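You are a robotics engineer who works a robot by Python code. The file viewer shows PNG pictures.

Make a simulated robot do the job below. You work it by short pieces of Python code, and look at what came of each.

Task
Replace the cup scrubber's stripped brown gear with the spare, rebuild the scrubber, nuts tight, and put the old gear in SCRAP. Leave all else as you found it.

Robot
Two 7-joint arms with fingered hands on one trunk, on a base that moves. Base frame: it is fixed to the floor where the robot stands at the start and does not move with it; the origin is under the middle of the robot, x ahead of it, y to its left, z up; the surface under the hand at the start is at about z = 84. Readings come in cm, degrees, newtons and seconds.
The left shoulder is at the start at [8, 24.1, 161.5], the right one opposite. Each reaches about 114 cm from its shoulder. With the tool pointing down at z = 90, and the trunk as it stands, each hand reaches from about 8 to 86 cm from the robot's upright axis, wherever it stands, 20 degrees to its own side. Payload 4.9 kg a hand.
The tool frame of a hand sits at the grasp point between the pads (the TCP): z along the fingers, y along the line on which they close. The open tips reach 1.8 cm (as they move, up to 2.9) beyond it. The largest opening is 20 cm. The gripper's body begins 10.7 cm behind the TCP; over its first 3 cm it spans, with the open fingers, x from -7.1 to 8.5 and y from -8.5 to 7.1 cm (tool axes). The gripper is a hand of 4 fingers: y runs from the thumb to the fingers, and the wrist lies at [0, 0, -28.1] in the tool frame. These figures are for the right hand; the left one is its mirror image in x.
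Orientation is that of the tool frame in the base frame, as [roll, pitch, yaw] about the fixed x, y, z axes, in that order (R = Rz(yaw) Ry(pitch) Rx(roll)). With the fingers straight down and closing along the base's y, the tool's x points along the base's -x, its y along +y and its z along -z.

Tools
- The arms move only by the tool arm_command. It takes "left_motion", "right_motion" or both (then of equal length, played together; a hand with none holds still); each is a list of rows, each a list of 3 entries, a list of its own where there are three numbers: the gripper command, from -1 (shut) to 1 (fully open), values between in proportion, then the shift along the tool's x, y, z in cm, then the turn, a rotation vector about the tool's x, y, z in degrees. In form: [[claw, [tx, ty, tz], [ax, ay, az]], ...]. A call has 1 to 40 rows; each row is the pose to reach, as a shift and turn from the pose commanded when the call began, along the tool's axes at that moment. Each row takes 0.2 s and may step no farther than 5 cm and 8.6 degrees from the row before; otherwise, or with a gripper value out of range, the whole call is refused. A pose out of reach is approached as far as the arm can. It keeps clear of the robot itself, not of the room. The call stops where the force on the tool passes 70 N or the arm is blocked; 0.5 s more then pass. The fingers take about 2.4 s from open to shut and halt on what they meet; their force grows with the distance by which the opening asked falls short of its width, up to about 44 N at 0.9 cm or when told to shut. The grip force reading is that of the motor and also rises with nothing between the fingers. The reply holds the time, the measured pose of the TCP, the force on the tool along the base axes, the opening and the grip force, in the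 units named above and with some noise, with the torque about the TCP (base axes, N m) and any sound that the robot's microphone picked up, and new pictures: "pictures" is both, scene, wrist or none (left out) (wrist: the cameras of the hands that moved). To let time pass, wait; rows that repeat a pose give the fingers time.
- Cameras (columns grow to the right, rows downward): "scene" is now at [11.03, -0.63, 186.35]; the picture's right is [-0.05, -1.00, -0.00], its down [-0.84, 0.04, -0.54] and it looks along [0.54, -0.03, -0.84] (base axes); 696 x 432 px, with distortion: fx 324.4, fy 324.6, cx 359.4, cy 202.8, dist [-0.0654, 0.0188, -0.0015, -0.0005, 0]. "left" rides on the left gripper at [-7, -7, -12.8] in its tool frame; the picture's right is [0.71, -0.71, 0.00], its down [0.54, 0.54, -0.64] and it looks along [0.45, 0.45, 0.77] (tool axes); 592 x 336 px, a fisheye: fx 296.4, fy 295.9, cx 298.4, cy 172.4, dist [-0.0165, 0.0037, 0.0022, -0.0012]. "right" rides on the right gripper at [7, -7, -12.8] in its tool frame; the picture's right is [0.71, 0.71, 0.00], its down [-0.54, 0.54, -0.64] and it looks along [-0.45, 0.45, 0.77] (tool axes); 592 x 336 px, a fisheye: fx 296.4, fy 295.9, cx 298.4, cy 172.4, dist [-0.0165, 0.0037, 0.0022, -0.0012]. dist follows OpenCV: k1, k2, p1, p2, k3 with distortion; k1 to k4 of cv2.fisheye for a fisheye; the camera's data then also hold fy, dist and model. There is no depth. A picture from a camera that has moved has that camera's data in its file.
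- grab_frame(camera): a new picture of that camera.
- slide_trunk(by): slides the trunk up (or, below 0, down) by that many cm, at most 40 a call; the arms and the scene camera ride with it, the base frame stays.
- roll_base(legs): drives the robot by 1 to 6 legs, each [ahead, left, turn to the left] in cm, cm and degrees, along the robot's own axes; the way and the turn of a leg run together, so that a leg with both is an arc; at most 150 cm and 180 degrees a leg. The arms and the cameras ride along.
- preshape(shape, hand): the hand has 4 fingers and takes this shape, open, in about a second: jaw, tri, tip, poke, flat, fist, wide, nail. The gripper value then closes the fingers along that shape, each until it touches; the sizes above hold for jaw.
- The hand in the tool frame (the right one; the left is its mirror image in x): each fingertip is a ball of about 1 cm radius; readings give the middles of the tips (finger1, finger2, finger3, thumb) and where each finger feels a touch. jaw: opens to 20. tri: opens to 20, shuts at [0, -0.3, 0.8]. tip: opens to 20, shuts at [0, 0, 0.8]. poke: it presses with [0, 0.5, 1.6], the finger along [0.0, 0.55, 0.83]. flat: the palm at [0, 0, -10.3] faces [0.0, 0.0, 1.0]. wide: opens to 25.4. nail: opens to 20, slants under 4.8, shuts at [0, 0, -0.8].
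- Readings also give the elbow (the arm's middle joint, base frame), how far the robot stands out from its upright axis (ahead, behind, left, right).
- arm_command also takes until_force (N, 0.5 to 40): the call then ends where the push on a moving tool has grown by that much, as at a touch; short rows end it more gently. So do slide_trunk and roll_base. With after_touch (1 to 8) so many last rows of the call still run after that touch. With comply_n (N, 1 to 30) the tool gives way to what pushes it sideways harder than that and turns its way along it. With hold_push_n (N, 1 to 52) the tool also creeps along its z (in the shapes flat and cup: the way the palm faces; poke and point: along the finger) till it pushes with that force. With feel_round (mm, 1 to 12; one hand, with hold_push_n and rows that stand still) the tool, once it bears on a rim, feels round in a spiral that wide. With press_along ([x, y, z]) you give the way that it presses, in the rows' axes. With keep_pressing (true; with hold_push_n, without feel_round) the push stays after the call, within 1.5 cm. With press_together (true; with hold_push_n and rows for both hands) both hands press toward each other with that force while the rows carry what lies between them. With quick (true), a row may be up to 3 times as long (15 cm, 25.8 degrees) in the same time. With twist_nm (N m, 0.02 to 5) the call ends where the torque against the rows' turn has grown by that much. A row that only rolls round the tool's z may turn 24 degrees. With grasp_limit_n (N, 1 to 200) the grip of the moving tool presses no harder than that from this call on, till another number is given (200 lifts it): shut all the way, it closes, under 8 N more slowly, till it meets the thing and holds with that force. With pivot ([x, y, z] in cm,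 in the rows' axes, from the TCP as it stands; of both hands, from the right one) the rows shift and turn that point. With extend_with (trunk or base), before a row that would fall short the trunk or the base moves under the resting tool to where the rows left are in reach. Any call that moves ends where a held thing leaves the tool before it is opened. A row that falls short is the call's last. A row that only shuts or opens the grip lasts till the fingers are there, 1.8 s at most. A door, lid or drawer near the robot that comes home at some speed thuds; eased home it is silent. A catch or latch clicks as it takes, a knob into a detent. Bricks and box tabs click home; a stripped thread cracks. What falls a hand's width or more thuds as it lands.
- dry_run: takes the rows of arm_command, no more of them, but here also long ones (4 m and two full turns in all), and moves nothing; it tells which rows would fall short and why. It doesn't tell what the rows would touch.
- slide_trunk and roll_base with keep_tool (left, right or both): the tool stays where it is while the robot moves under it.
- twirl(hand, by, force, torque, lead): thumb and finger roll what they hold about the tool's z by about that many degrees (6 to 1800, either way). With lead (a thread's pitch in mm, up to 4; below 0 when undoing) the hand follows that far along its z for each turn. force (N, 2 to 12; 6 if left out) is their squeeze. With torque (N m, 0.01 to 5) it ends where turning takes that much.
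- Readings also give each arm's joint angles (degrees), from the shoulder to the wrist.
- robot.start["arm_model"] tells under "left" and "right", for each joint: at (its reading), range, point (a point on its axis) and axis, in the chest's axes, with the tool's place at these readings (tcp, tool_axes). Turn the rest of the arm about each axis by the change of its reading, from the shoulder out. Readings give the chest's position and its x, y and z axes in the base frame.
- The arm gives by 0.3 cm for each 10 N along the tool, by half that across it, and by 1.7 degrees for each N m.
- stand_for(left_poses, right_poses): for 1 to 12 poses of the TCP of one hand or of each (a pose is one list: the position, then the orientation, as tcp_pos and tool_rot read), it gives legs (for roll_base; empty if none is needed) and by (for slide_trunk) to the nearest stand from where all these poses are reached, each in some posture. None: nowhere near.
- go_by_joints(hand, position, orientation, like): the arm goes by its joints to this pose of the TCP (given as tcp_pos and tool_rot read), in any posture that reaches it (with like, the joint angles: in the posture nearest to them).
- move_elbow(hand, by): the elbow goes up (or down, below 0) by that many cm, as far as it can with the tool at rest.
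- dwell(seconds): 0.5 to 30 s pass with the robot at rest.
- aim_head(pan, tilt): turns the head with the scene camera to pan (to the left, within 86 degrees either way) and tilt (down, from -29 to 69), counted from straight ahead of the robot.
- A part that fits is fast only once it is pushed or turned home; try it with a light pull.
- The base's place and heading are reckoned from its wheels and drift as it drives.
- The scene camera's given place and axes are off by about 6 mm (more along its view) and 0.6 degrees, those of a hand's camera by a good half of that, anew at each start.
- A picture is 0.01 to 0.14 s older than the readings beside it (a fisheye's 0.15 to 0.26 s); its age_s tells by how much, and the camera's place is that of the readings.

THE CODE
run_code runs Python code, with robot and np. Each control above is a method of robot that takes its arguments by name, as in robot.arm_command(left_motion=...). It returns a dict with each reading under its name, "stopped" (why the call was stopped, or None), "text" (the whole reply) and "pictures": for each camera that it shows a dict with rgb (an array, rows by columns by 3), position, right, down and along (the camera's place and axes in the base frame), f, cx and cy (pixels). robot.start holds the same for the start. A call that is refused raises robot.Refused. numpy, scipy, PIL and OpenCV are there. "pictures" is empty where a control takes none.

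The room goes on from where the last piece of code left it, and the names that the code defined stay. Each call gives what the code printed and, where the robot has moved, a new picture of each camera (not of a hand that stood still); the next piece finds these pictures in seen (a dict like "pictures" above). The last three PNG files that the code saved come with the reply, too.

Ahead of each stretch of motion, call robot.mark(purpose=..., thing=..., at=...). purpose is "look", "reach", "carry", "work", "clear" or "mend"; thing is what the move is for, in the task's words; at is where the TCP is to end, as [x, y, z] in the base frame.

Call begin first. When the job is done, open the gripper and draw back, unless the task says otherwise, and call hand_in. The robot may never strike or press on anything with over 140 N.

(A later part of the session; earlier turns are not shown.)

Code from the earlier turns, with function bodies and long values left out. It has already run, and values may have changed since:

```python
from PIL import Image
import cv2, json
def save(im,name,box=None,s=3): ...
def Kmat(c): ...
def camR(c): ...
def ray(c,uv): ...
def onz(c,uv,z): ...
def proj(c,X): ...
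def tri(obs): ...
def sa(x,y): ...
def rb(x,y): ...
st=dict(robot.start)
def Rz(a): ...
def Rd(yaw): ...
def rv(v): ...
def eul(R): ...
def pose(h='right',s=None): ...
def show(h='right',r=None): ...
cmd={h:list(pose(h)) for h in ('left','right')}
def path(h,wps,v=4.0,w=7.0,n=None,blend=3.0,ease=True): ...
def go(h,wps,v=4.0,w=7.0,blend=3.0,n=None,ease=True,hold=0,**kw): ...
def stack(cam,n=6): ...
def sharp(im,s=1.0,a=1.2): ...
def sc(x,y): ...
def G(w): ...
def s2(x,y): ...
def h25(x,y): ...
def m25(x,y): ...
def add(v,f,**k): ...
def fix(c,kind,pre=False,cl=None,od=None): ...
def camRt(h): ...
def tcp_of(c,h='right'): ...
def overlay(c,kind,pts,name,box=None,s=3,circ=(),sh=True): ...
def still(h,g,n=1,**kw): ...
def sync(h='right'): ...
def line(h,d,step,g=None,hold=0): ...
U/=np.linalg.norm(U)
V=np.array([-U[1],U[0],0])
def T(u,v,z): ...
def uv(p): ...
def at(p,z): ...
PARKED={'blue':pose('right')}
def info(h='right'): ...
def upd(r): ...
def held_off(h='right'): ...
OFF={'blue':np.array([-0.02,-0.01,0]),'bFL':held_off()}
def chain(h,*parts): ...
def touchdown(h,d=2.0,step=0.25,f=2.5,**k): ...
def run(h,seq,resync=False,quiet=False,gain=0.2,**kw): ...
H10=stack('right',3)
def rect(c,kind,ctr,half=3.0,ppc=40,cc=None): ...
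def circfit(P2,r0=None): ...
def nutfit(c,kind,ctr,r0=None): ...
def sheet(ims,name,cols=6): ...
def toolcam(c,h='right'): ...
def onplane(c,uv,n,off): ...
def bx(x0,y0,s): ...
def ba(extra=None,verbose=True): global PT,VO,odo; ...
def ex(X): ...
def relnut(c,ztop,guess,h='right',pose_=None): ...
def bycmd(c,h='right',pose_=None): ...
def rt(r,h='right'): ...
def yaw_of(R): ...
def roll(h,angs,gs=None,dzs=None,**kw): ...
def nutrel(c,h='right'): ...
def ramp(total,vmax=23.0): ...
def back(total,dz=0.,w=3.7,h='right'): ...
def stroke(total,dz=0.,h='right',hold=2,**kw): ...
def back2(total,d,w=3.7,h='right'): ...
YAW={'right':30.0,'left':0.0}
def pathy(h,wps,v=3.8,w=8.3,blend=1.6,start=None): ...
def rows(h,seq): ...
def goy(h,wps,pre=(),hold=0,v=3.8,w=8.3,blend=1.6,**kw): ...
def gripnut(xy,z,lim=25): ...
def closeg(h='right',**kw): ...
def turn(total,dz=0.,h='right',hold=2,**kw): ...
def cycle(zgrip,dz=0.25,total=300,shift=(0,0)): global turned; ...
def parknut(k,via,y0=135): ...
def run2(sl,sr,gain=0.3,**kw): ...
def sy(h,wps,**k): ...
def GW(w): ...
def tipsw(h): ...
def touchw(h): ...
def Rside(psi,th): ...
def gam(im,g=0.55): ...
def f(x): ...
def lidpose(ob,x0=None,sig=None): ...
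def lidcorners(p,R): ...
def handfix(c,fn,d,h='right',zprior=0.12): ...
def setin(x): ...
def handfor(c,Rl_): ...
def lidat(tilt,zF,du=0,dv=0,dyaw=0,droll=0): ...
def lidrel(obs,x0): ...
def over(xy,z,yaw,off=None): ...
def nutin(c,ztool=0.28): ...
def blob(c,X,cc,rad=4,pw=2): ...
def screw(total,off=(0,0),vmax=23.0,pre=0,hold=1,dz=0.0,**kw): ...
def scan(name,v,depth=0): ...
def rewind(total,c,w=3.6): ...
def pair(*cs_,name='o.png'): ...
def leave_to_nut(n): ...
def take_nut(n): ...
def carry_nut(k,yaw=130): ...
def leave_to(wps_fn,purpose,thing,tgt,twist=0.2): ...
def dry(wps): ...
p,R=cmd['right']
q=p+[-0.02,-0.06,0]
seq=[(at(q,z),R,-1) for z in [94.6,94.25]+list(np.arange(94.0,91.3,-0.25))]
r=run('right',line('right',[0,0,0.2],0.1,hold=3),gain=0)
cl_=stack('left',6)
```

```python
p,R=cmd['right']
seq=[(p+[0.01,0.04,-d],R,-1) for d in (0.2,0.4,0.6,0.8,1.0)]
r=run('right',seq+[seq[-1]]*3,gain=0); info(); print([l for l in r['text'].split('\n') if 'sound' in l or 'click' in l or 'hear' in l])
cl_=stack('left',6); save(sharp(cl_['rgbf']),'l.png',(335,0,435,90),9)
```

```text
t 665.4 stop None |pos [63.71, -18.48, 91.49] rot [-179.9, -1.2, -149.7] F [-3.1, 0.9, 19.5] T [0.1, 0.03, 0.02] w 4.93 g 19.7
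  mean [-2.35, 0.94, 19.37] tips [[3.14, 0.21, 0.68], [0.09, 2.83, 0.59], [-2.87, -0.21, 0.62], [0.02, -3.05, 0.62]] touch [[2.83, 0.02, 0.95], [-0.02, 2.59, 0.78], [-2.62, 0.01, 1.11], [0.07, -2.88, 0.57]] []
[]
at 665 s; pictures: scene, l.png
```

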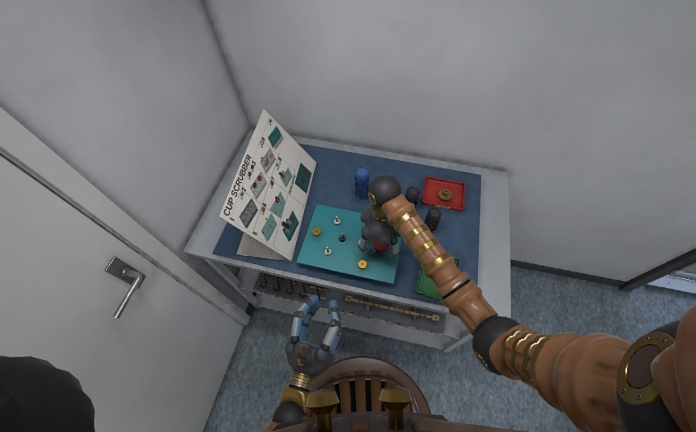

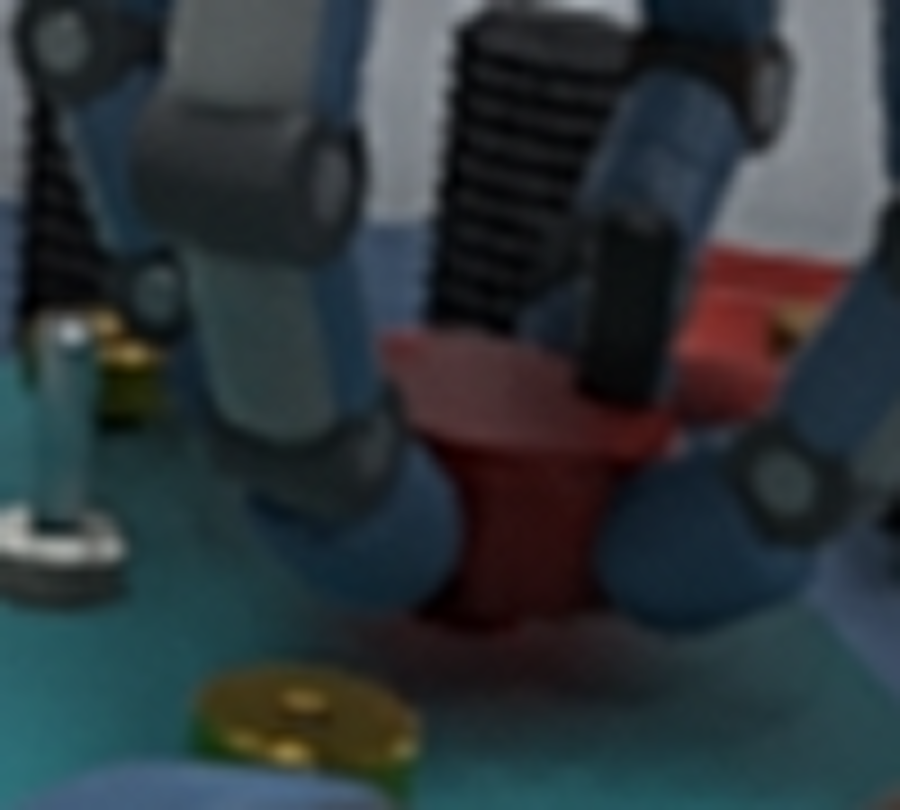

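```python
p,R=cmd['right']; q=at(p,91.7)
robot.mark(purpose='clear',thing='crank',at=at(p,99).round(1).tolist())
r=run('right',[(at(p,91.3),R,-1),(q,R,-1),(q,R,G(7.6)),(q,R,G(7.6))],gain=0); info()
cr=stack('right',6); save(sharp(cr['rgbf']),'r.png',(160,60,440,320),4)
save(sharp(H10['rgbf']) if 'rgbf' in H10 else H10['rgb'],'o.png',(160,60,440,320),4)
cl_=stack('left',6); save(sharp(cl_['rgbf']),'l.png',(335,0,435,90),9)
```

```text
t 667.3 stop None |pos [63.81, -18.63, 91.55] rot [-179.9, -1.5, -149.7] F [0.3, -0.3, 0.2] T [0.01, -0.01, 0.05] w 7.72 g 0.0
  mean [-0.62, -0.4, 0.41] tips [[4.69, -0.05, 0.71], [-0.03, 4.73, 0.78], [-4.7, 0.04, 0.78], [-0.02, -4.74, 0.75]] touch None []
at 667 s; pictures: scene, right, r.png, o.png, l.png
```

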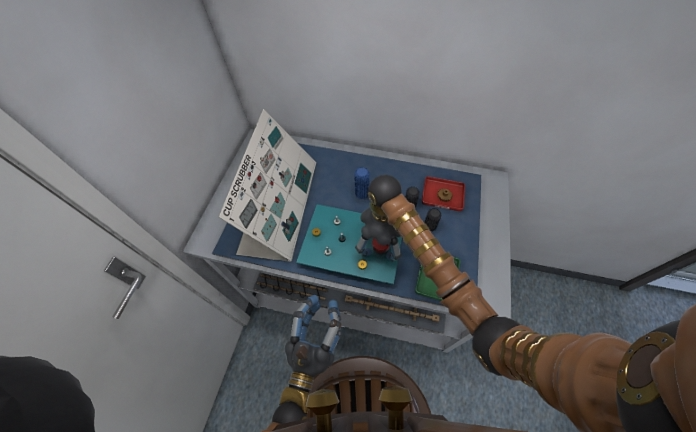

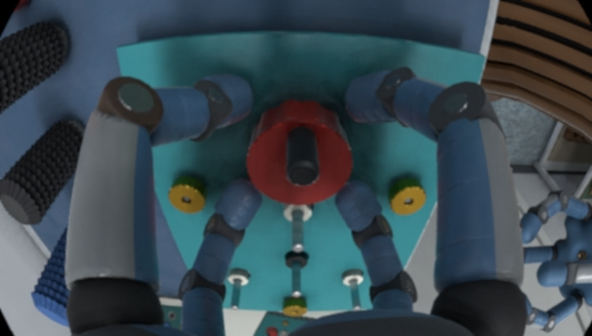

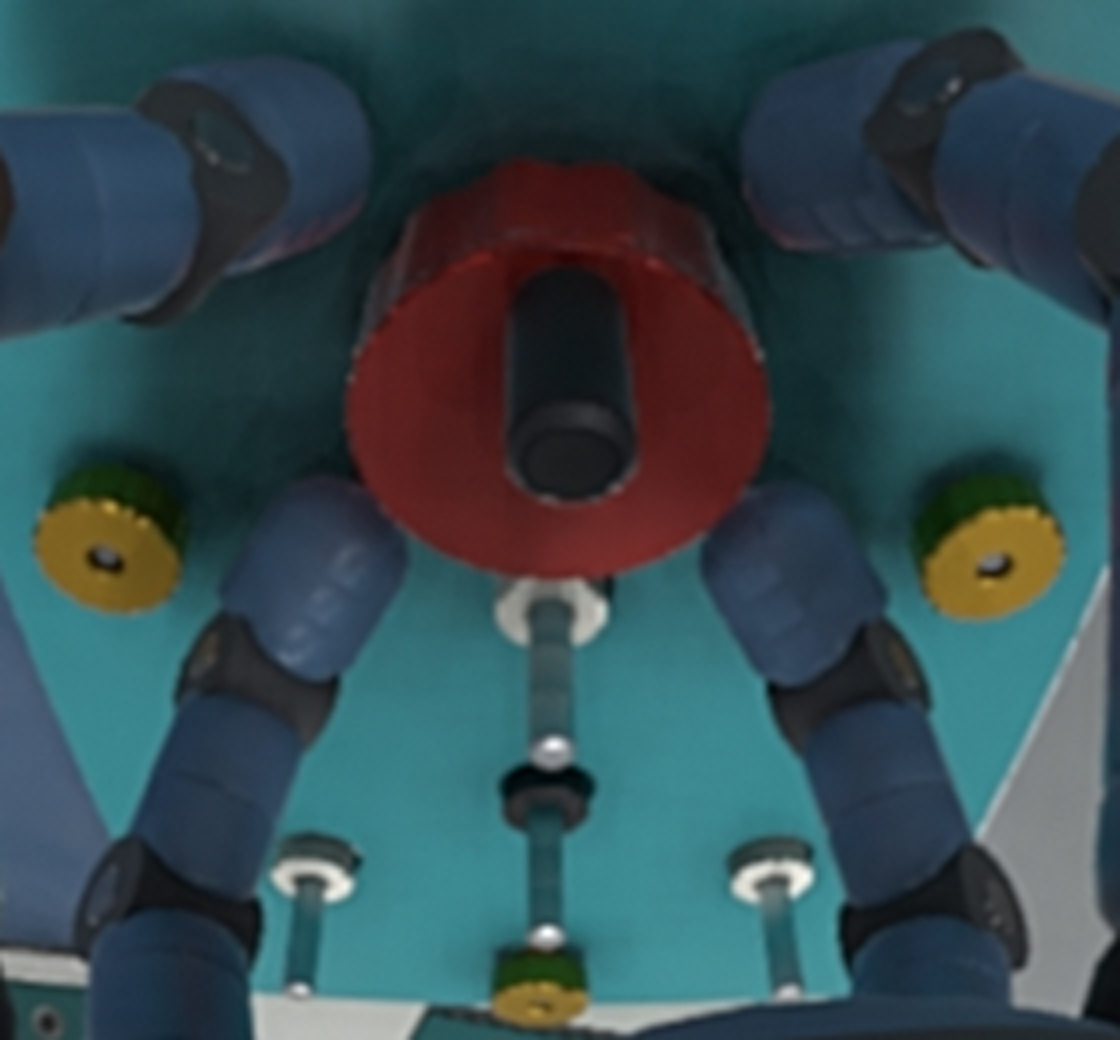

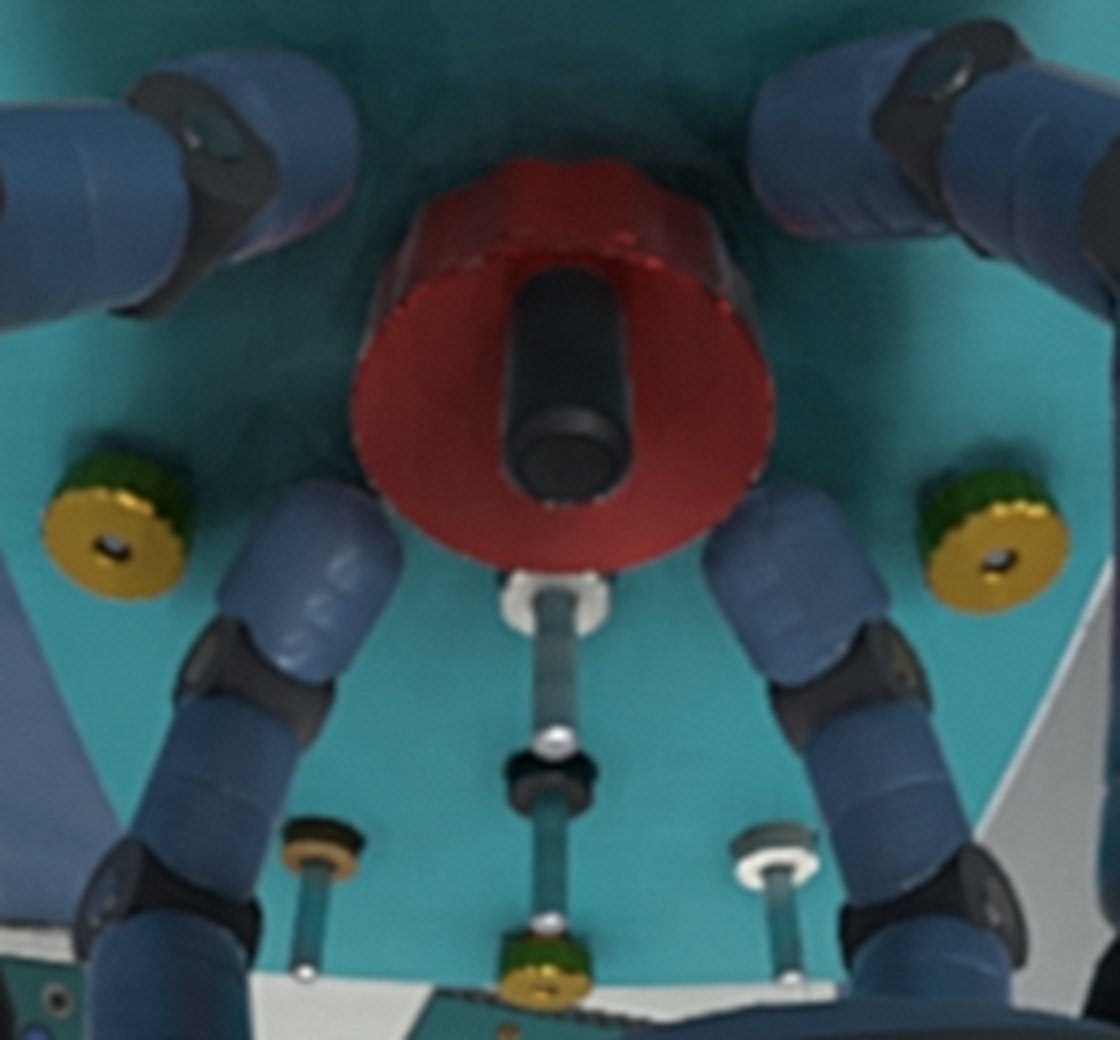

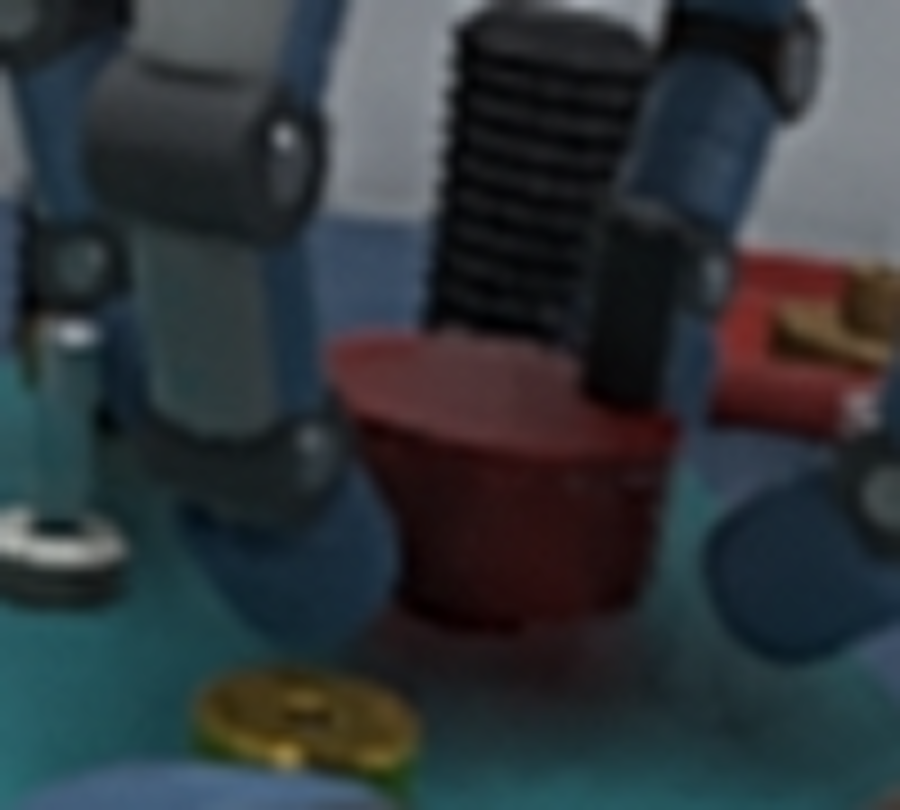

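```python
def bpos(k): return PARKED[k][0]+Rd(30)@OFF[k]
sync('right'); p,R=cmd['right']; YAW['right']=30; b=bpos('bNL'); print(b,uv(b))
robot.mark(purpose='reach',thing='black brush',at=b.round(1).tolist())
r=goy('right',[(at(p,96),30,G(7.6)),(at(p,99)+2*U+1.5*V,30,G(7.2)),(at(b,99.2),30,G(6.8)),(at(b,96.5),30,G(6.8))],hold=2,blend=1.6)
cr=stack('right',4); overlay(bycmd(cr,'right'),'right',[at(b,95)],'r.png',(200,40,400,220),5,circ=[(at(b,95),1.5)])
```

```text
[ 72.06 -36.79  93.29] [39.98 23.97 93.29]
  resid [ 0.01  0.17 -0.14] cam [-0.07  0.21  0.05]
t 669.8 stop None |pos [72.07, -36.62, 96.36] rot [-179.8, 0.1, -150.3] F [0.1, 1.2, -0.1] T [0.0, 0.02, 0.01] w 6.82 g 0.0
at 670 s; pictures: scene, right, r.png
```

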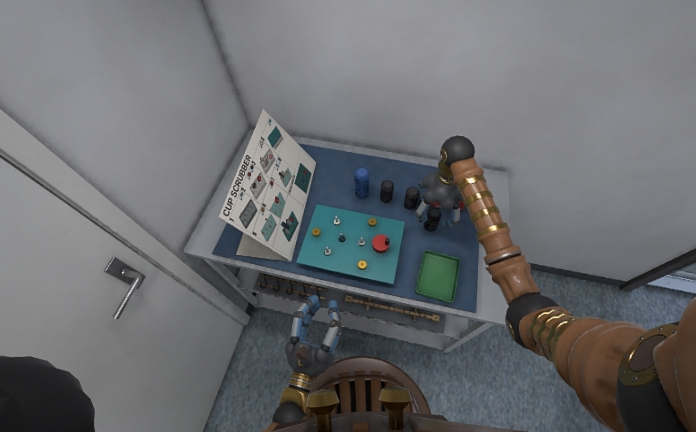

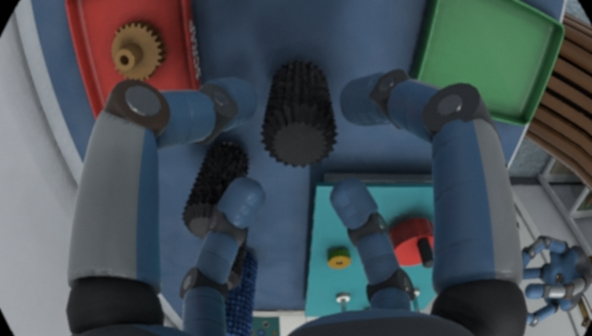

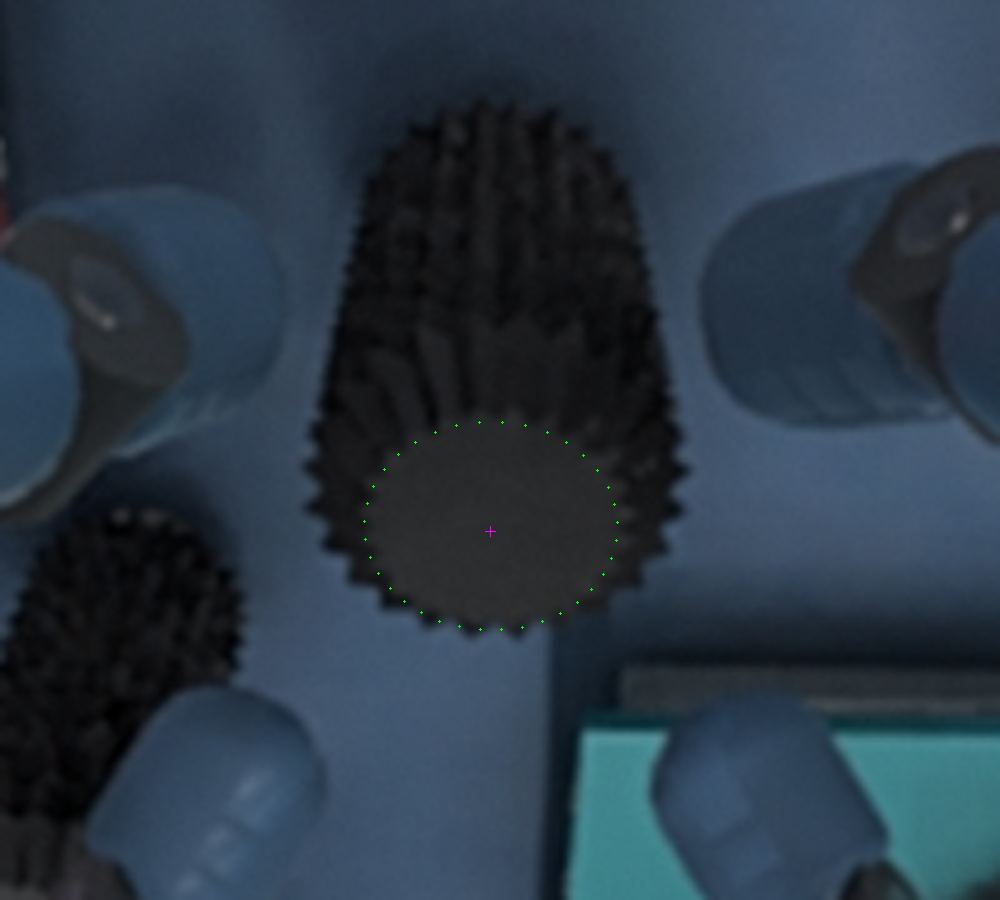

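```python
def grab_brush(k,dxy,z,g):
    p,R=cmd['right']; n=p+[dxy[0],dxy[1],0]; R1=Rd(30)
    run('right',[(at(n,zz),R1,G(g)) for zz in (p[2]-0.8,z+1.2,z+0.4,z)],gain=0)
    closeg(grasp_limit_n=20); info(); return held_off()
def hover_pics(name='r.png'):
    c=stack('right',6); overlay(bycmd(c,'right'),'right',[PT[k] for k in ('pR','pB','pFL','pNL','sF','sN','sL','hFL','hNL','hR','hB')],name,None,2.5); return c
NOFF=grab_brush('bNL',(-0.04,0.0),93.3,6.8); n=cmd['right'][0].copy()
if 3<st['right_width']<5.2:
    q=over([62.7,-1.6],102.3,30)
    robot.mark(purpose='carry',thing='black brush',at=at(q,97.9).round(1).tolist())
    r=goy('right',[(at(n,98),30,-1),(T(35,21,104.5),30,-1),(at(q,104.5),30,-1),(q,30,-1)],hold=2,blend=2.0); info()
    cr=hover_pics(); cl_=stack('left',6); save(sharp(cl_['rgbf']),'l.png',(200,0,310,100),9)
```

```text
resid [ 0.07  0.11 -0.07] cam [-0.03  0.25  0.1 ]
t 670.9 stop None |pos [72.08, -36.64, 93.23] rot [-179.9, 0.1, -150.3] F [-0.1, 0.5, 0.4] T [0.03, -0.02, 0.0] w 6.82 g 0.0
  grip w 3.95 g 16.5 off(world) [-0.16 -0.03  0.  ] F [-0.07, -0.12, 0.21]
  mean [-0.07, -0.12, 0.21] tips [[3.04, -0.03, 0.8], [-0.03, 2.91, 0.8], [-2.73, 0.03, 0.7], [-0.03, -2.79, 0.74]] touch [[2.45, 0.1, 0.79], [0.02, 2.27, 0.82], [-1.97, -0.05, 0.66], [-0.06, -2.09, 0.86]] []
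  resid [-0.12  0.07  0.13] cam [-0.16  0.18  0.22]
t 676.2 stop None |pos [62.74, -1.5, 102.43] rot [-179.7, 0.1, -150.3] F [-0.1, -0.2, -0.1] T [0.0, 0.02, -0.01] w 3.9 g 19.3
  mean [0.12, 0.35, -1.36] tips [[3.04, -0.03, 0.8], [0.17, 3.03, 0.84], [-2.73, 0.03, 0.7], [-0.03, -2.79, 0.74]] touch [[2.4, -0.04, 0.81], [0.08, 2.31, 0.83], [-2.01, 0.01, 0.73], [-0.05, -2.06, 0.82]] []
at 676 s; pictures: scene, right, r.png, l.png
```

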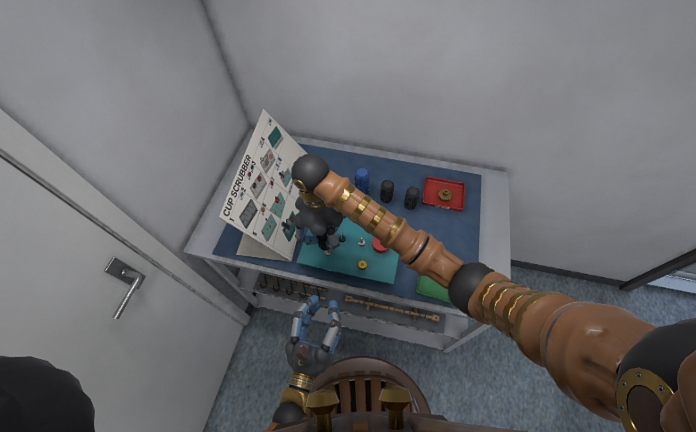

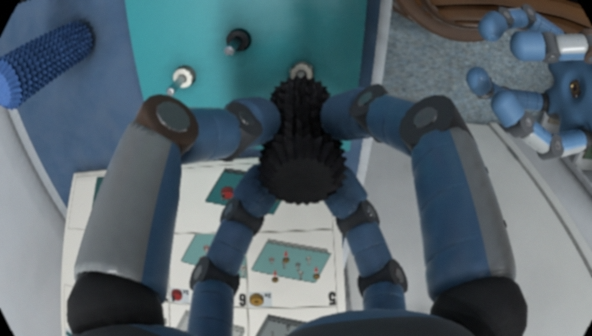

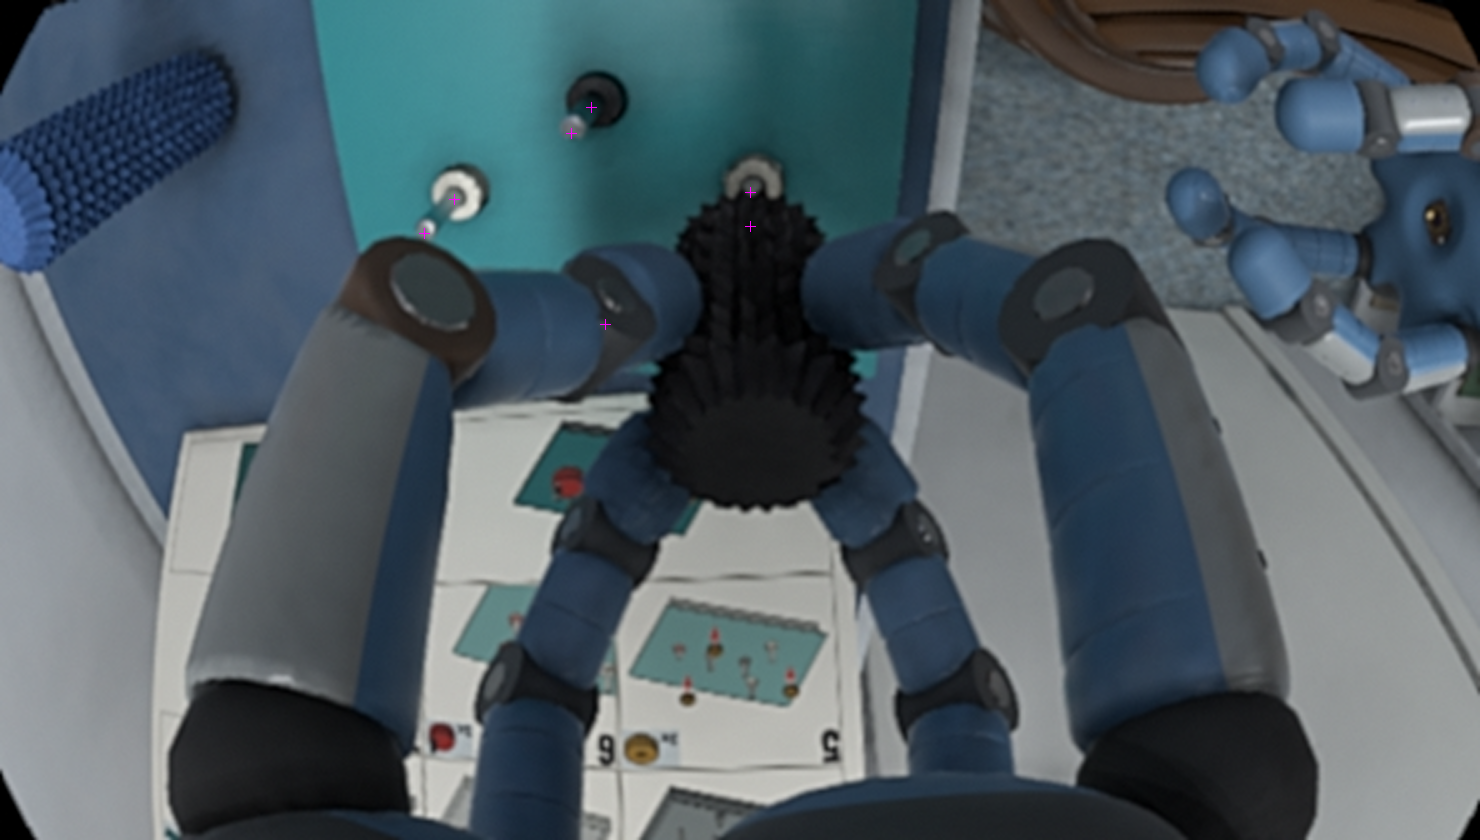

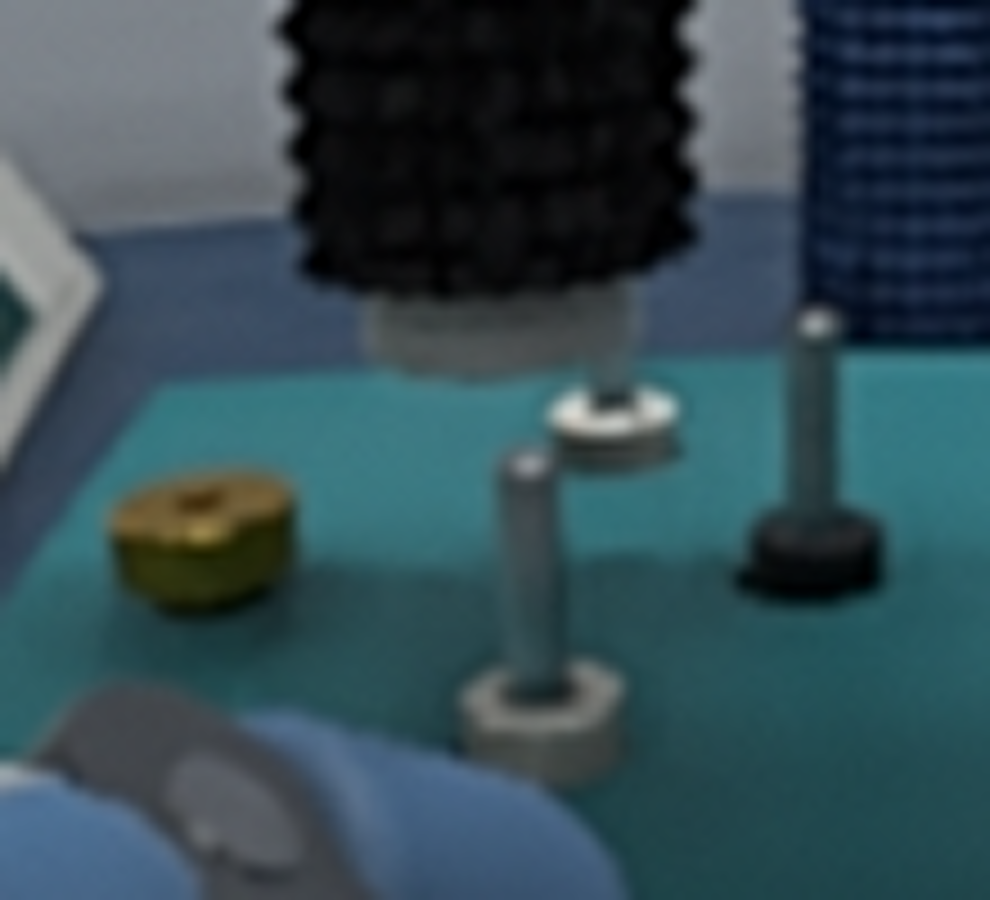

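```python
def lower_on(du,dv,z1,z2,f=4):
    p,R=cmd['right']; q=p+du*U+dv*V
    zs=[p[2]-0.3]+list(np.arange(z1+0.4,z1-0.65,-0.25))+list(np.arange(z1-1.0,z2,-0.4))+[z2]
    r=run('right',[(at(q,z),R,-1) for z in zs],until_force=f,gain=0); info(); print(cmd['right'][0]); return r
r=lower_on(0.2,-0.07,101.1,97.5)
cl_=stack('left',6); save(sharp(cl_['rgbf']),'l.png',(200,0,310,100),9)
```

```text
t 679.7 stop stopped in row 14 (right hand): the force on the tool changed by as much as was asked; the commanded pose now lies on the row's line, as far along as the tool got |pos [62.81, -1.65, 97.72] rot [-179.8, 0.1, -150.3] F [0.0, -0.1, 0.2] T [-0.03, 0.02, 0.0] w 3.74 g 19.8
  mean None tips [[2.67, -0.01, 0.65], [0.18, 2.56, 0.68], [-2.33, 0.0, 0.57], [0.06, -2.53, 0.7]] touch [[2.36, 0.05, 0.57], [0.11, 2.21, 0.68], [-2.06, 0.02, 0.54], [0.02, -2.13, 0.72]] []
[62.71 -1.72 97.7 ]
at 680 s; pictures: scene, right, l.png
```

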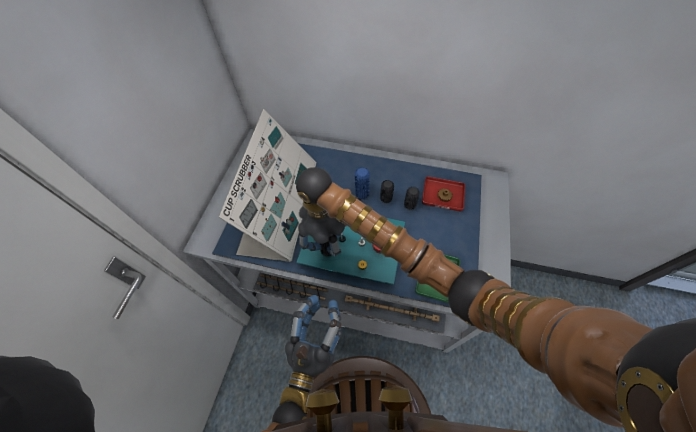

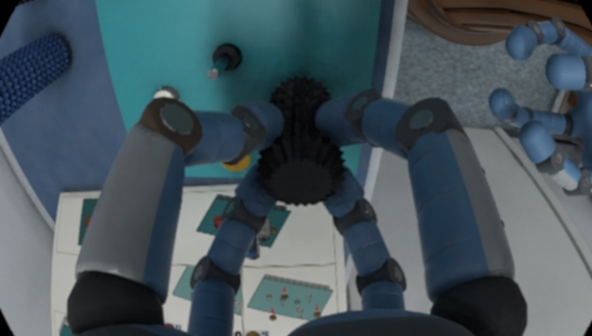

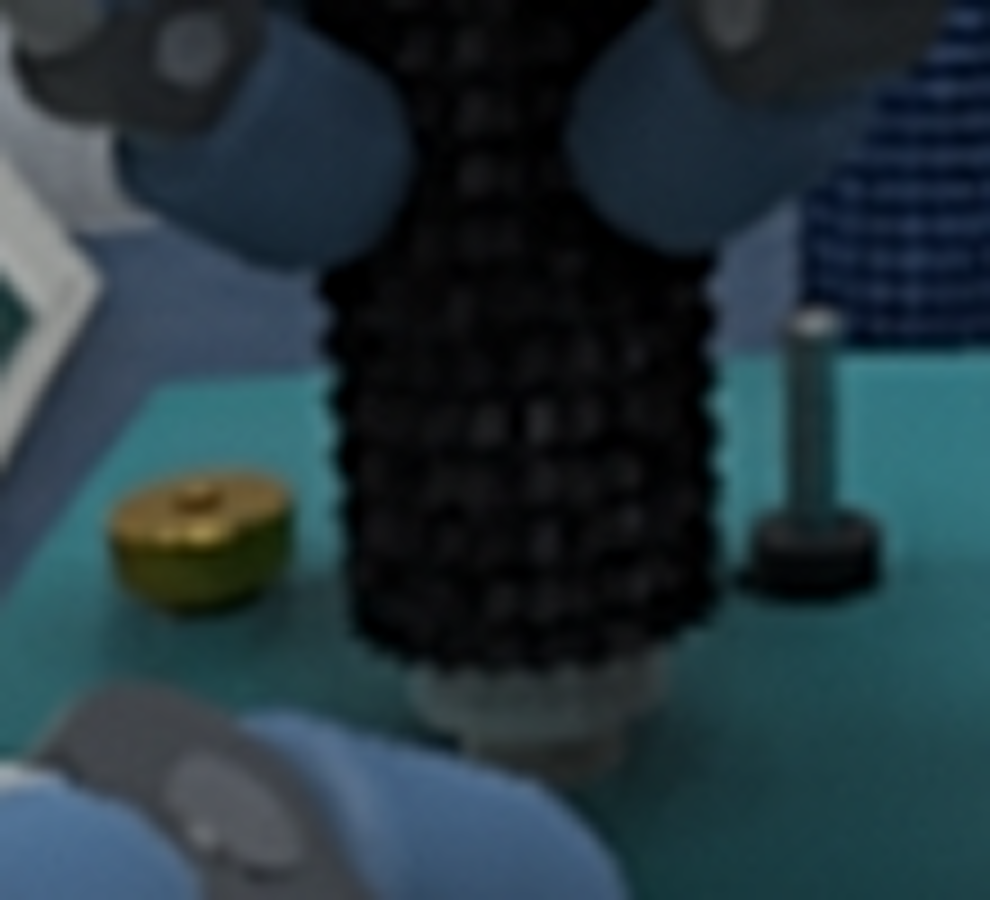

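```python
robot.mark(purpose='work',thing='black brush',at=cmd['right'][0].round(1).tolist())
p,R=cmd['right']; z0=p[2]
r=run('right',[(at(p,z0-d),R,-1) for d in (0.25,0.5,0.65,0.65,0.65)],gain=0); info()
la=stack('left',5)
r=run('right',[(at(p,z0-d),R,-1) for d in (0.3,0,-0.25,-0.25,-0.25,-0.25)],gain=0); info()
lb=stack('left',5)
Image.fromarray(np.hstack([cv2.resize(gam(sharp(c_['rgbf']))[20:100,225:295].astype(np.uint8),None,fx=9,fy=9,interpolation=cv2.INTER_CUBIC) for c_ in (la,lb)])).save('l.png')
```

```text
t 680.7 stop None |pos [62.77, -1.6, 97.7] rot [-179.8, 0.1, -150.3] F [-2.2, -0.5, 14.0] T [-0.05, 0.08, 0.0] w 3.76 g 20.5
  mean [-0.84, 0.05, 14.64] tips [[2.67, -0.01, 0.65], [0.11, 2.66, 0.54], [-2.33, 0.0, 0.57], [0.02, -2.32, 0.81]] touch [[2.41, -0.02, 0.63], [0.0, 2.35, 0.56], [-2.09, -0.03, 0.59], [0.01, -2.07, 0.73]] []
t 682.0 stop None |pos [62.62, -1.68, 98.09] rot [-179.8, 0.1, -150.3] F [-0.4, 0.0, -1.1] T [0.01, -0.01, -0.01] w 3.73 g 13.7
  mean [-0.01, 0.01, -0.31] tips [[2.67, -0.01, 0.65], [0.09, 2.56, 0.62], [-2.33, 0.0, 0.57], [-0.06, -2.5, 0.71]] touch [[2.41, -0.01, 0.64], [0.1, 2.36, 0.64], [-2.18, 0.03, 0.61], [-0.01, -2.13, 0.69]] []
at 682 s; pictures: scene, right, l.png
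```

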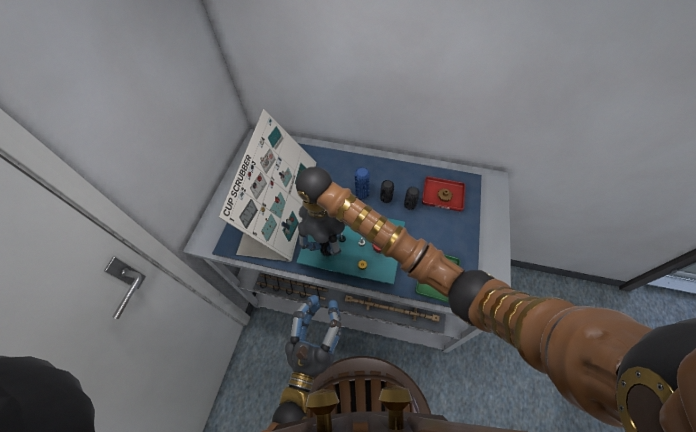

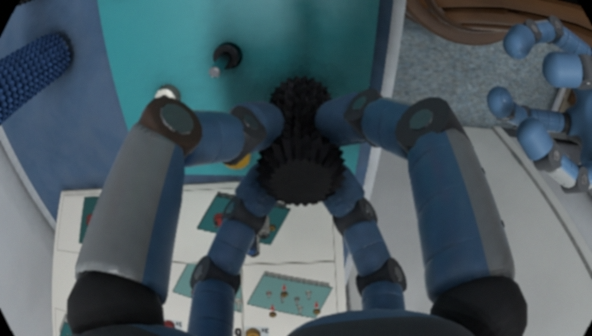

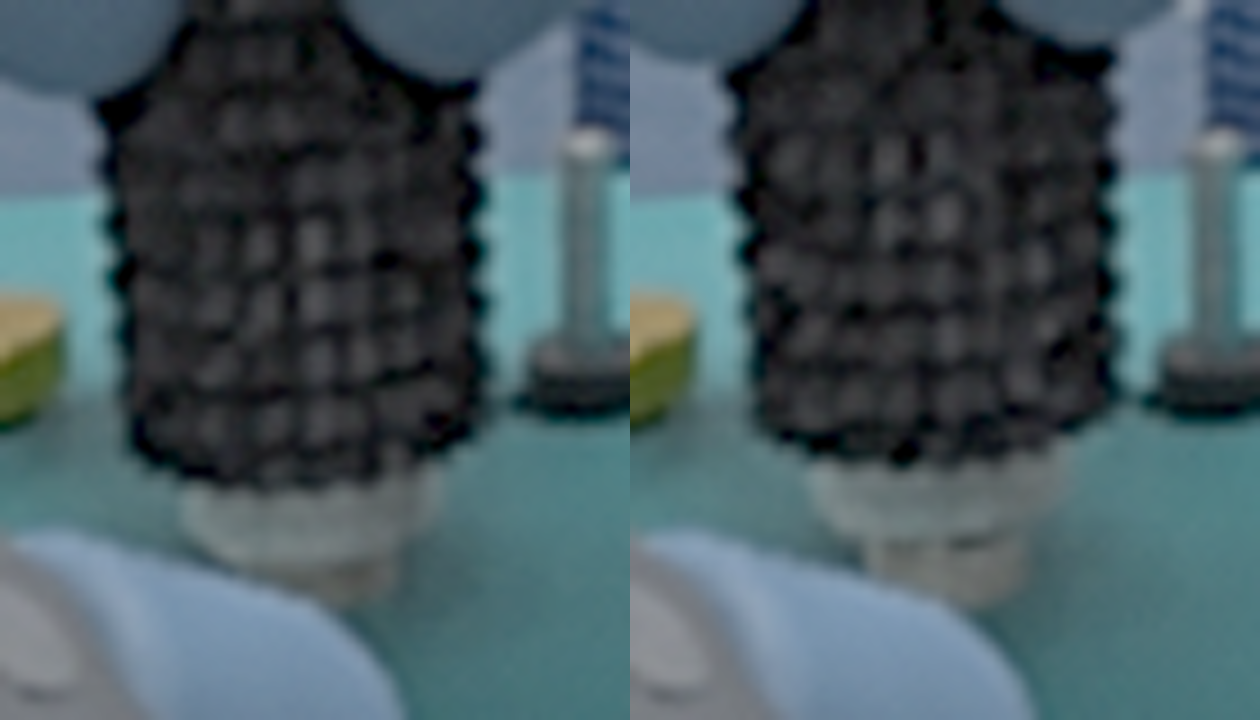

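```python
def release_to(k,zs,zup,ztr,g,zh,thing):
    p,R=cmd['right']; q=at(p,zs); b=bpos(k)
    run('right',[(at(p,(p[2]+zs)/2),R,-1),(q,R,-1),(q,R,G(6.8)),(q,R,G(6.8))],gain=0,quiet=True)
    robot.mark(purpose='reach',thing=thing,at=b.round(1).tolist())
    d=(b-p)*[1,1,0]; d/=np.linalg.norm(d)
    r=goy('right',[(at(p,zup),30,G(6.8)),(at(p,ztr)+2*d,30,G(6.8)),(at(b,ztr),30,G(g)),(at(b,zh),30,G(g))],hold=2,blend=1.6)
    zt=zh-1.5; c=stack('right',4); overlay(bycmd(c,'right'),'right',[at(b,zt)],'r.png',(200,40,400,220),5,circ=[(at(b,zt),1.5)]); return c
cr=release_to('bFL',97.55,102.5,103,6.8,96.5,'black brush')
cl_=stack('left',6); save(sharp(cl_['rgbf']),'l.png',(200,0,310,100),9)
```

```text
resid [0.15 0.13 0.19] cam [0.03 0.22 0.18]
t 686.9 stop None |pos [84.38, -22.45, 96.69] rot [-179.8, 0.0, -150.3] F [0.1, -0.4, 0.9] T [-0.02, -0.01, 0.02] w 6.72 g 0.0
at 687 s; pictures: scene, right, r.png, l.png
```

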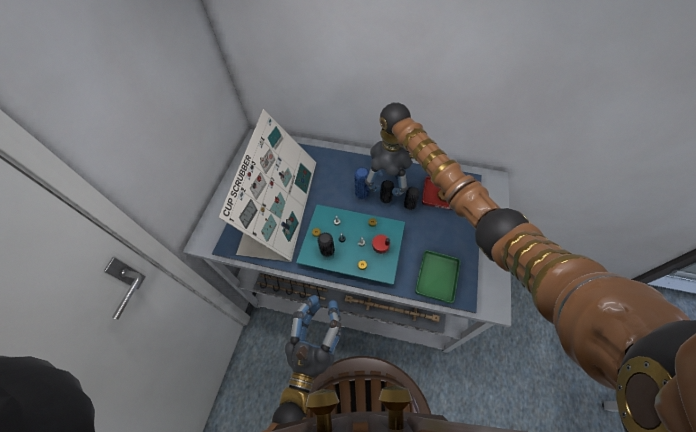

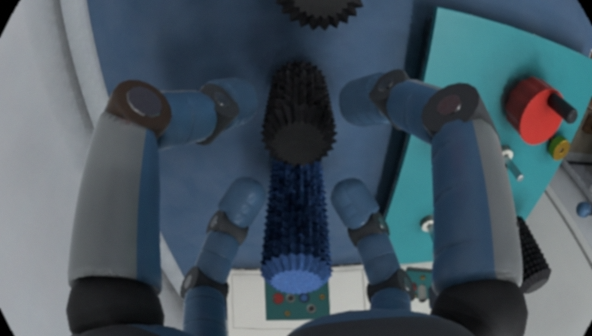

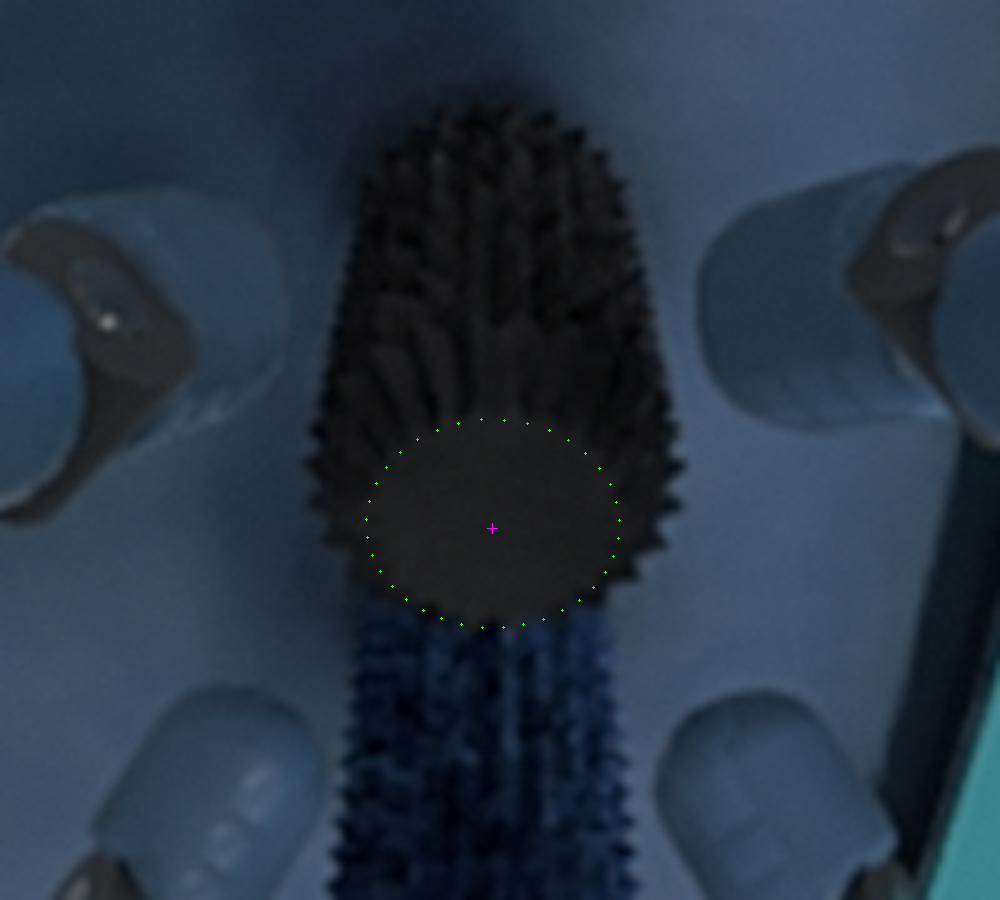

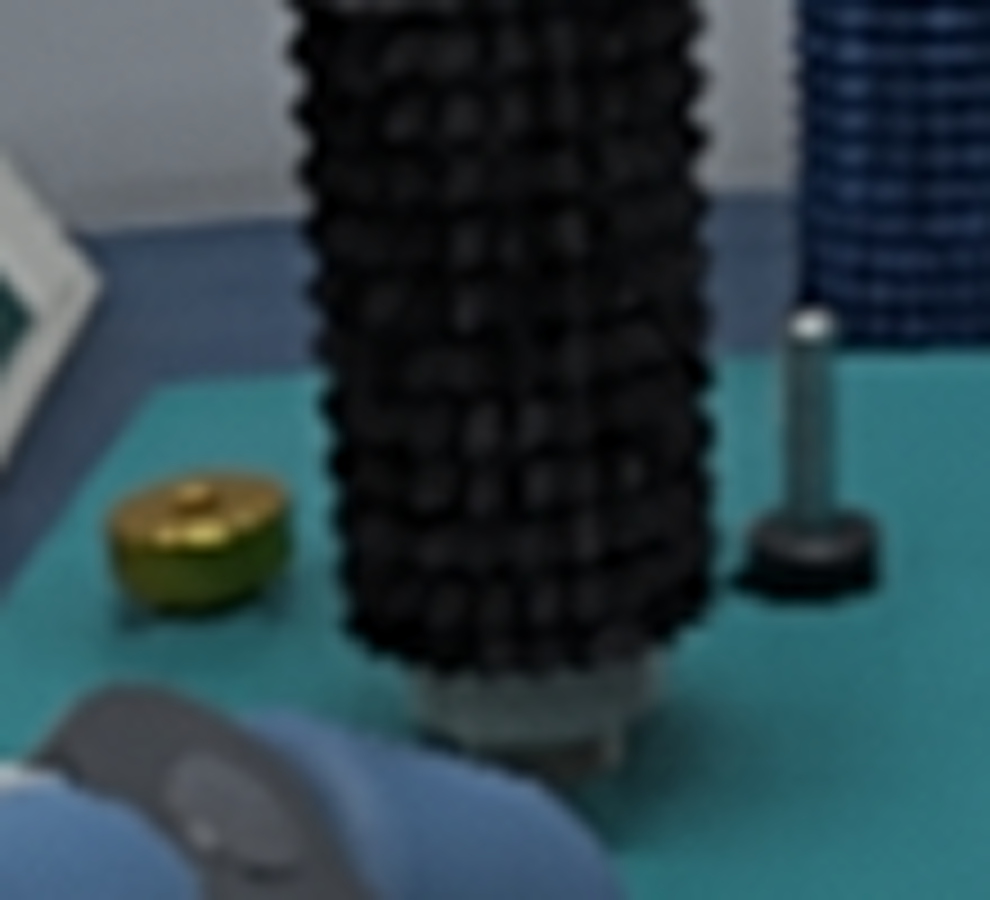

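```python
NOFF=grab_brush('bFL',(-0.06,0.0),93.3,6.8); n=cmd['right'][0].copy()
if 3<st['right_width']<5.2:
    q=over(PT['pFL']+[-0.12,-0.15,0],102.3,30)
    robot.mark(purpose='carry',thing='black brush',at=at(q,97.8).round(1).tolist())
    r=goy('right',[(at(n,98),30,-1),(T(19.5,25.5,103.5),30,-1),(at(q,103.5),30,-1),(q,30,-1)],hold=2,blend=2.0); info()
    cr=hover_pics(); cl_=stack('left',6); save(sharp(cl_['rgbf']),'l.png',(200,0,310,100),9)
    overlay(bycmd(cr,'right'),'right',[PT[k] for k in ('pR','pB','pFL','sL','hFL','hR','hB')],'o.png',(260,20,400,130),8)
```

```text
resid [-0.02  0.13  0.02] cam [-0.07  0.27  0.14]
t 688.2 stop None |pos [84.17, -22.41, 93.32] rot [-179.8, 0.1, -150.3] F [0.1, -0.4, -0.3] T [0.01, -0.01, 0.01] w 6.72 g 0.0
  grip w 3.86 g 20.5 off(world) [-0.21  0.13  0.  ] F [0.09, -0.2, 0.13]
  mean [0.09, -0.2, 0.13] tips [[2.96, 0.03, 0.79], [0.0, 3.07, 0.74], [-2.73, 0.09, 0.79], [0.06, -2.63, 0.81]] touch [[2.3, 0.0, 0.83], [-0.04, 2.52, 0.69], [-2.21, 0.09, 0.76], [-0.07, -1.96, 0.8]] []
  resid [-0.04 -0.    0.03] cam [-0.15  0.18  0.14]
t 692.2 stop None |pos [73.71, -5.02, 102.33] rot [-179.7, 0.1, -150.3] F [0.7, 0.5, -0.9] T [0.02, 0.01, -0.02] w 3.84 g 19.8
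  mean [0.27, 0.09, -0.92] tips [[2.96, 0.03, 0.79], [0.0, 3.07, 0.74], [-2.73, 0.09, 0.79], [0.06, -2.63, 0.81]] touch [[2.28, -0.02, 0.78], [0.02, 2.5, 0.67], [-2.25, 0.09, 0.84], [0.03, -1.99, 0.84]] []
at 692 s; pictures: scene, right, r.png, l.png, o.png
```

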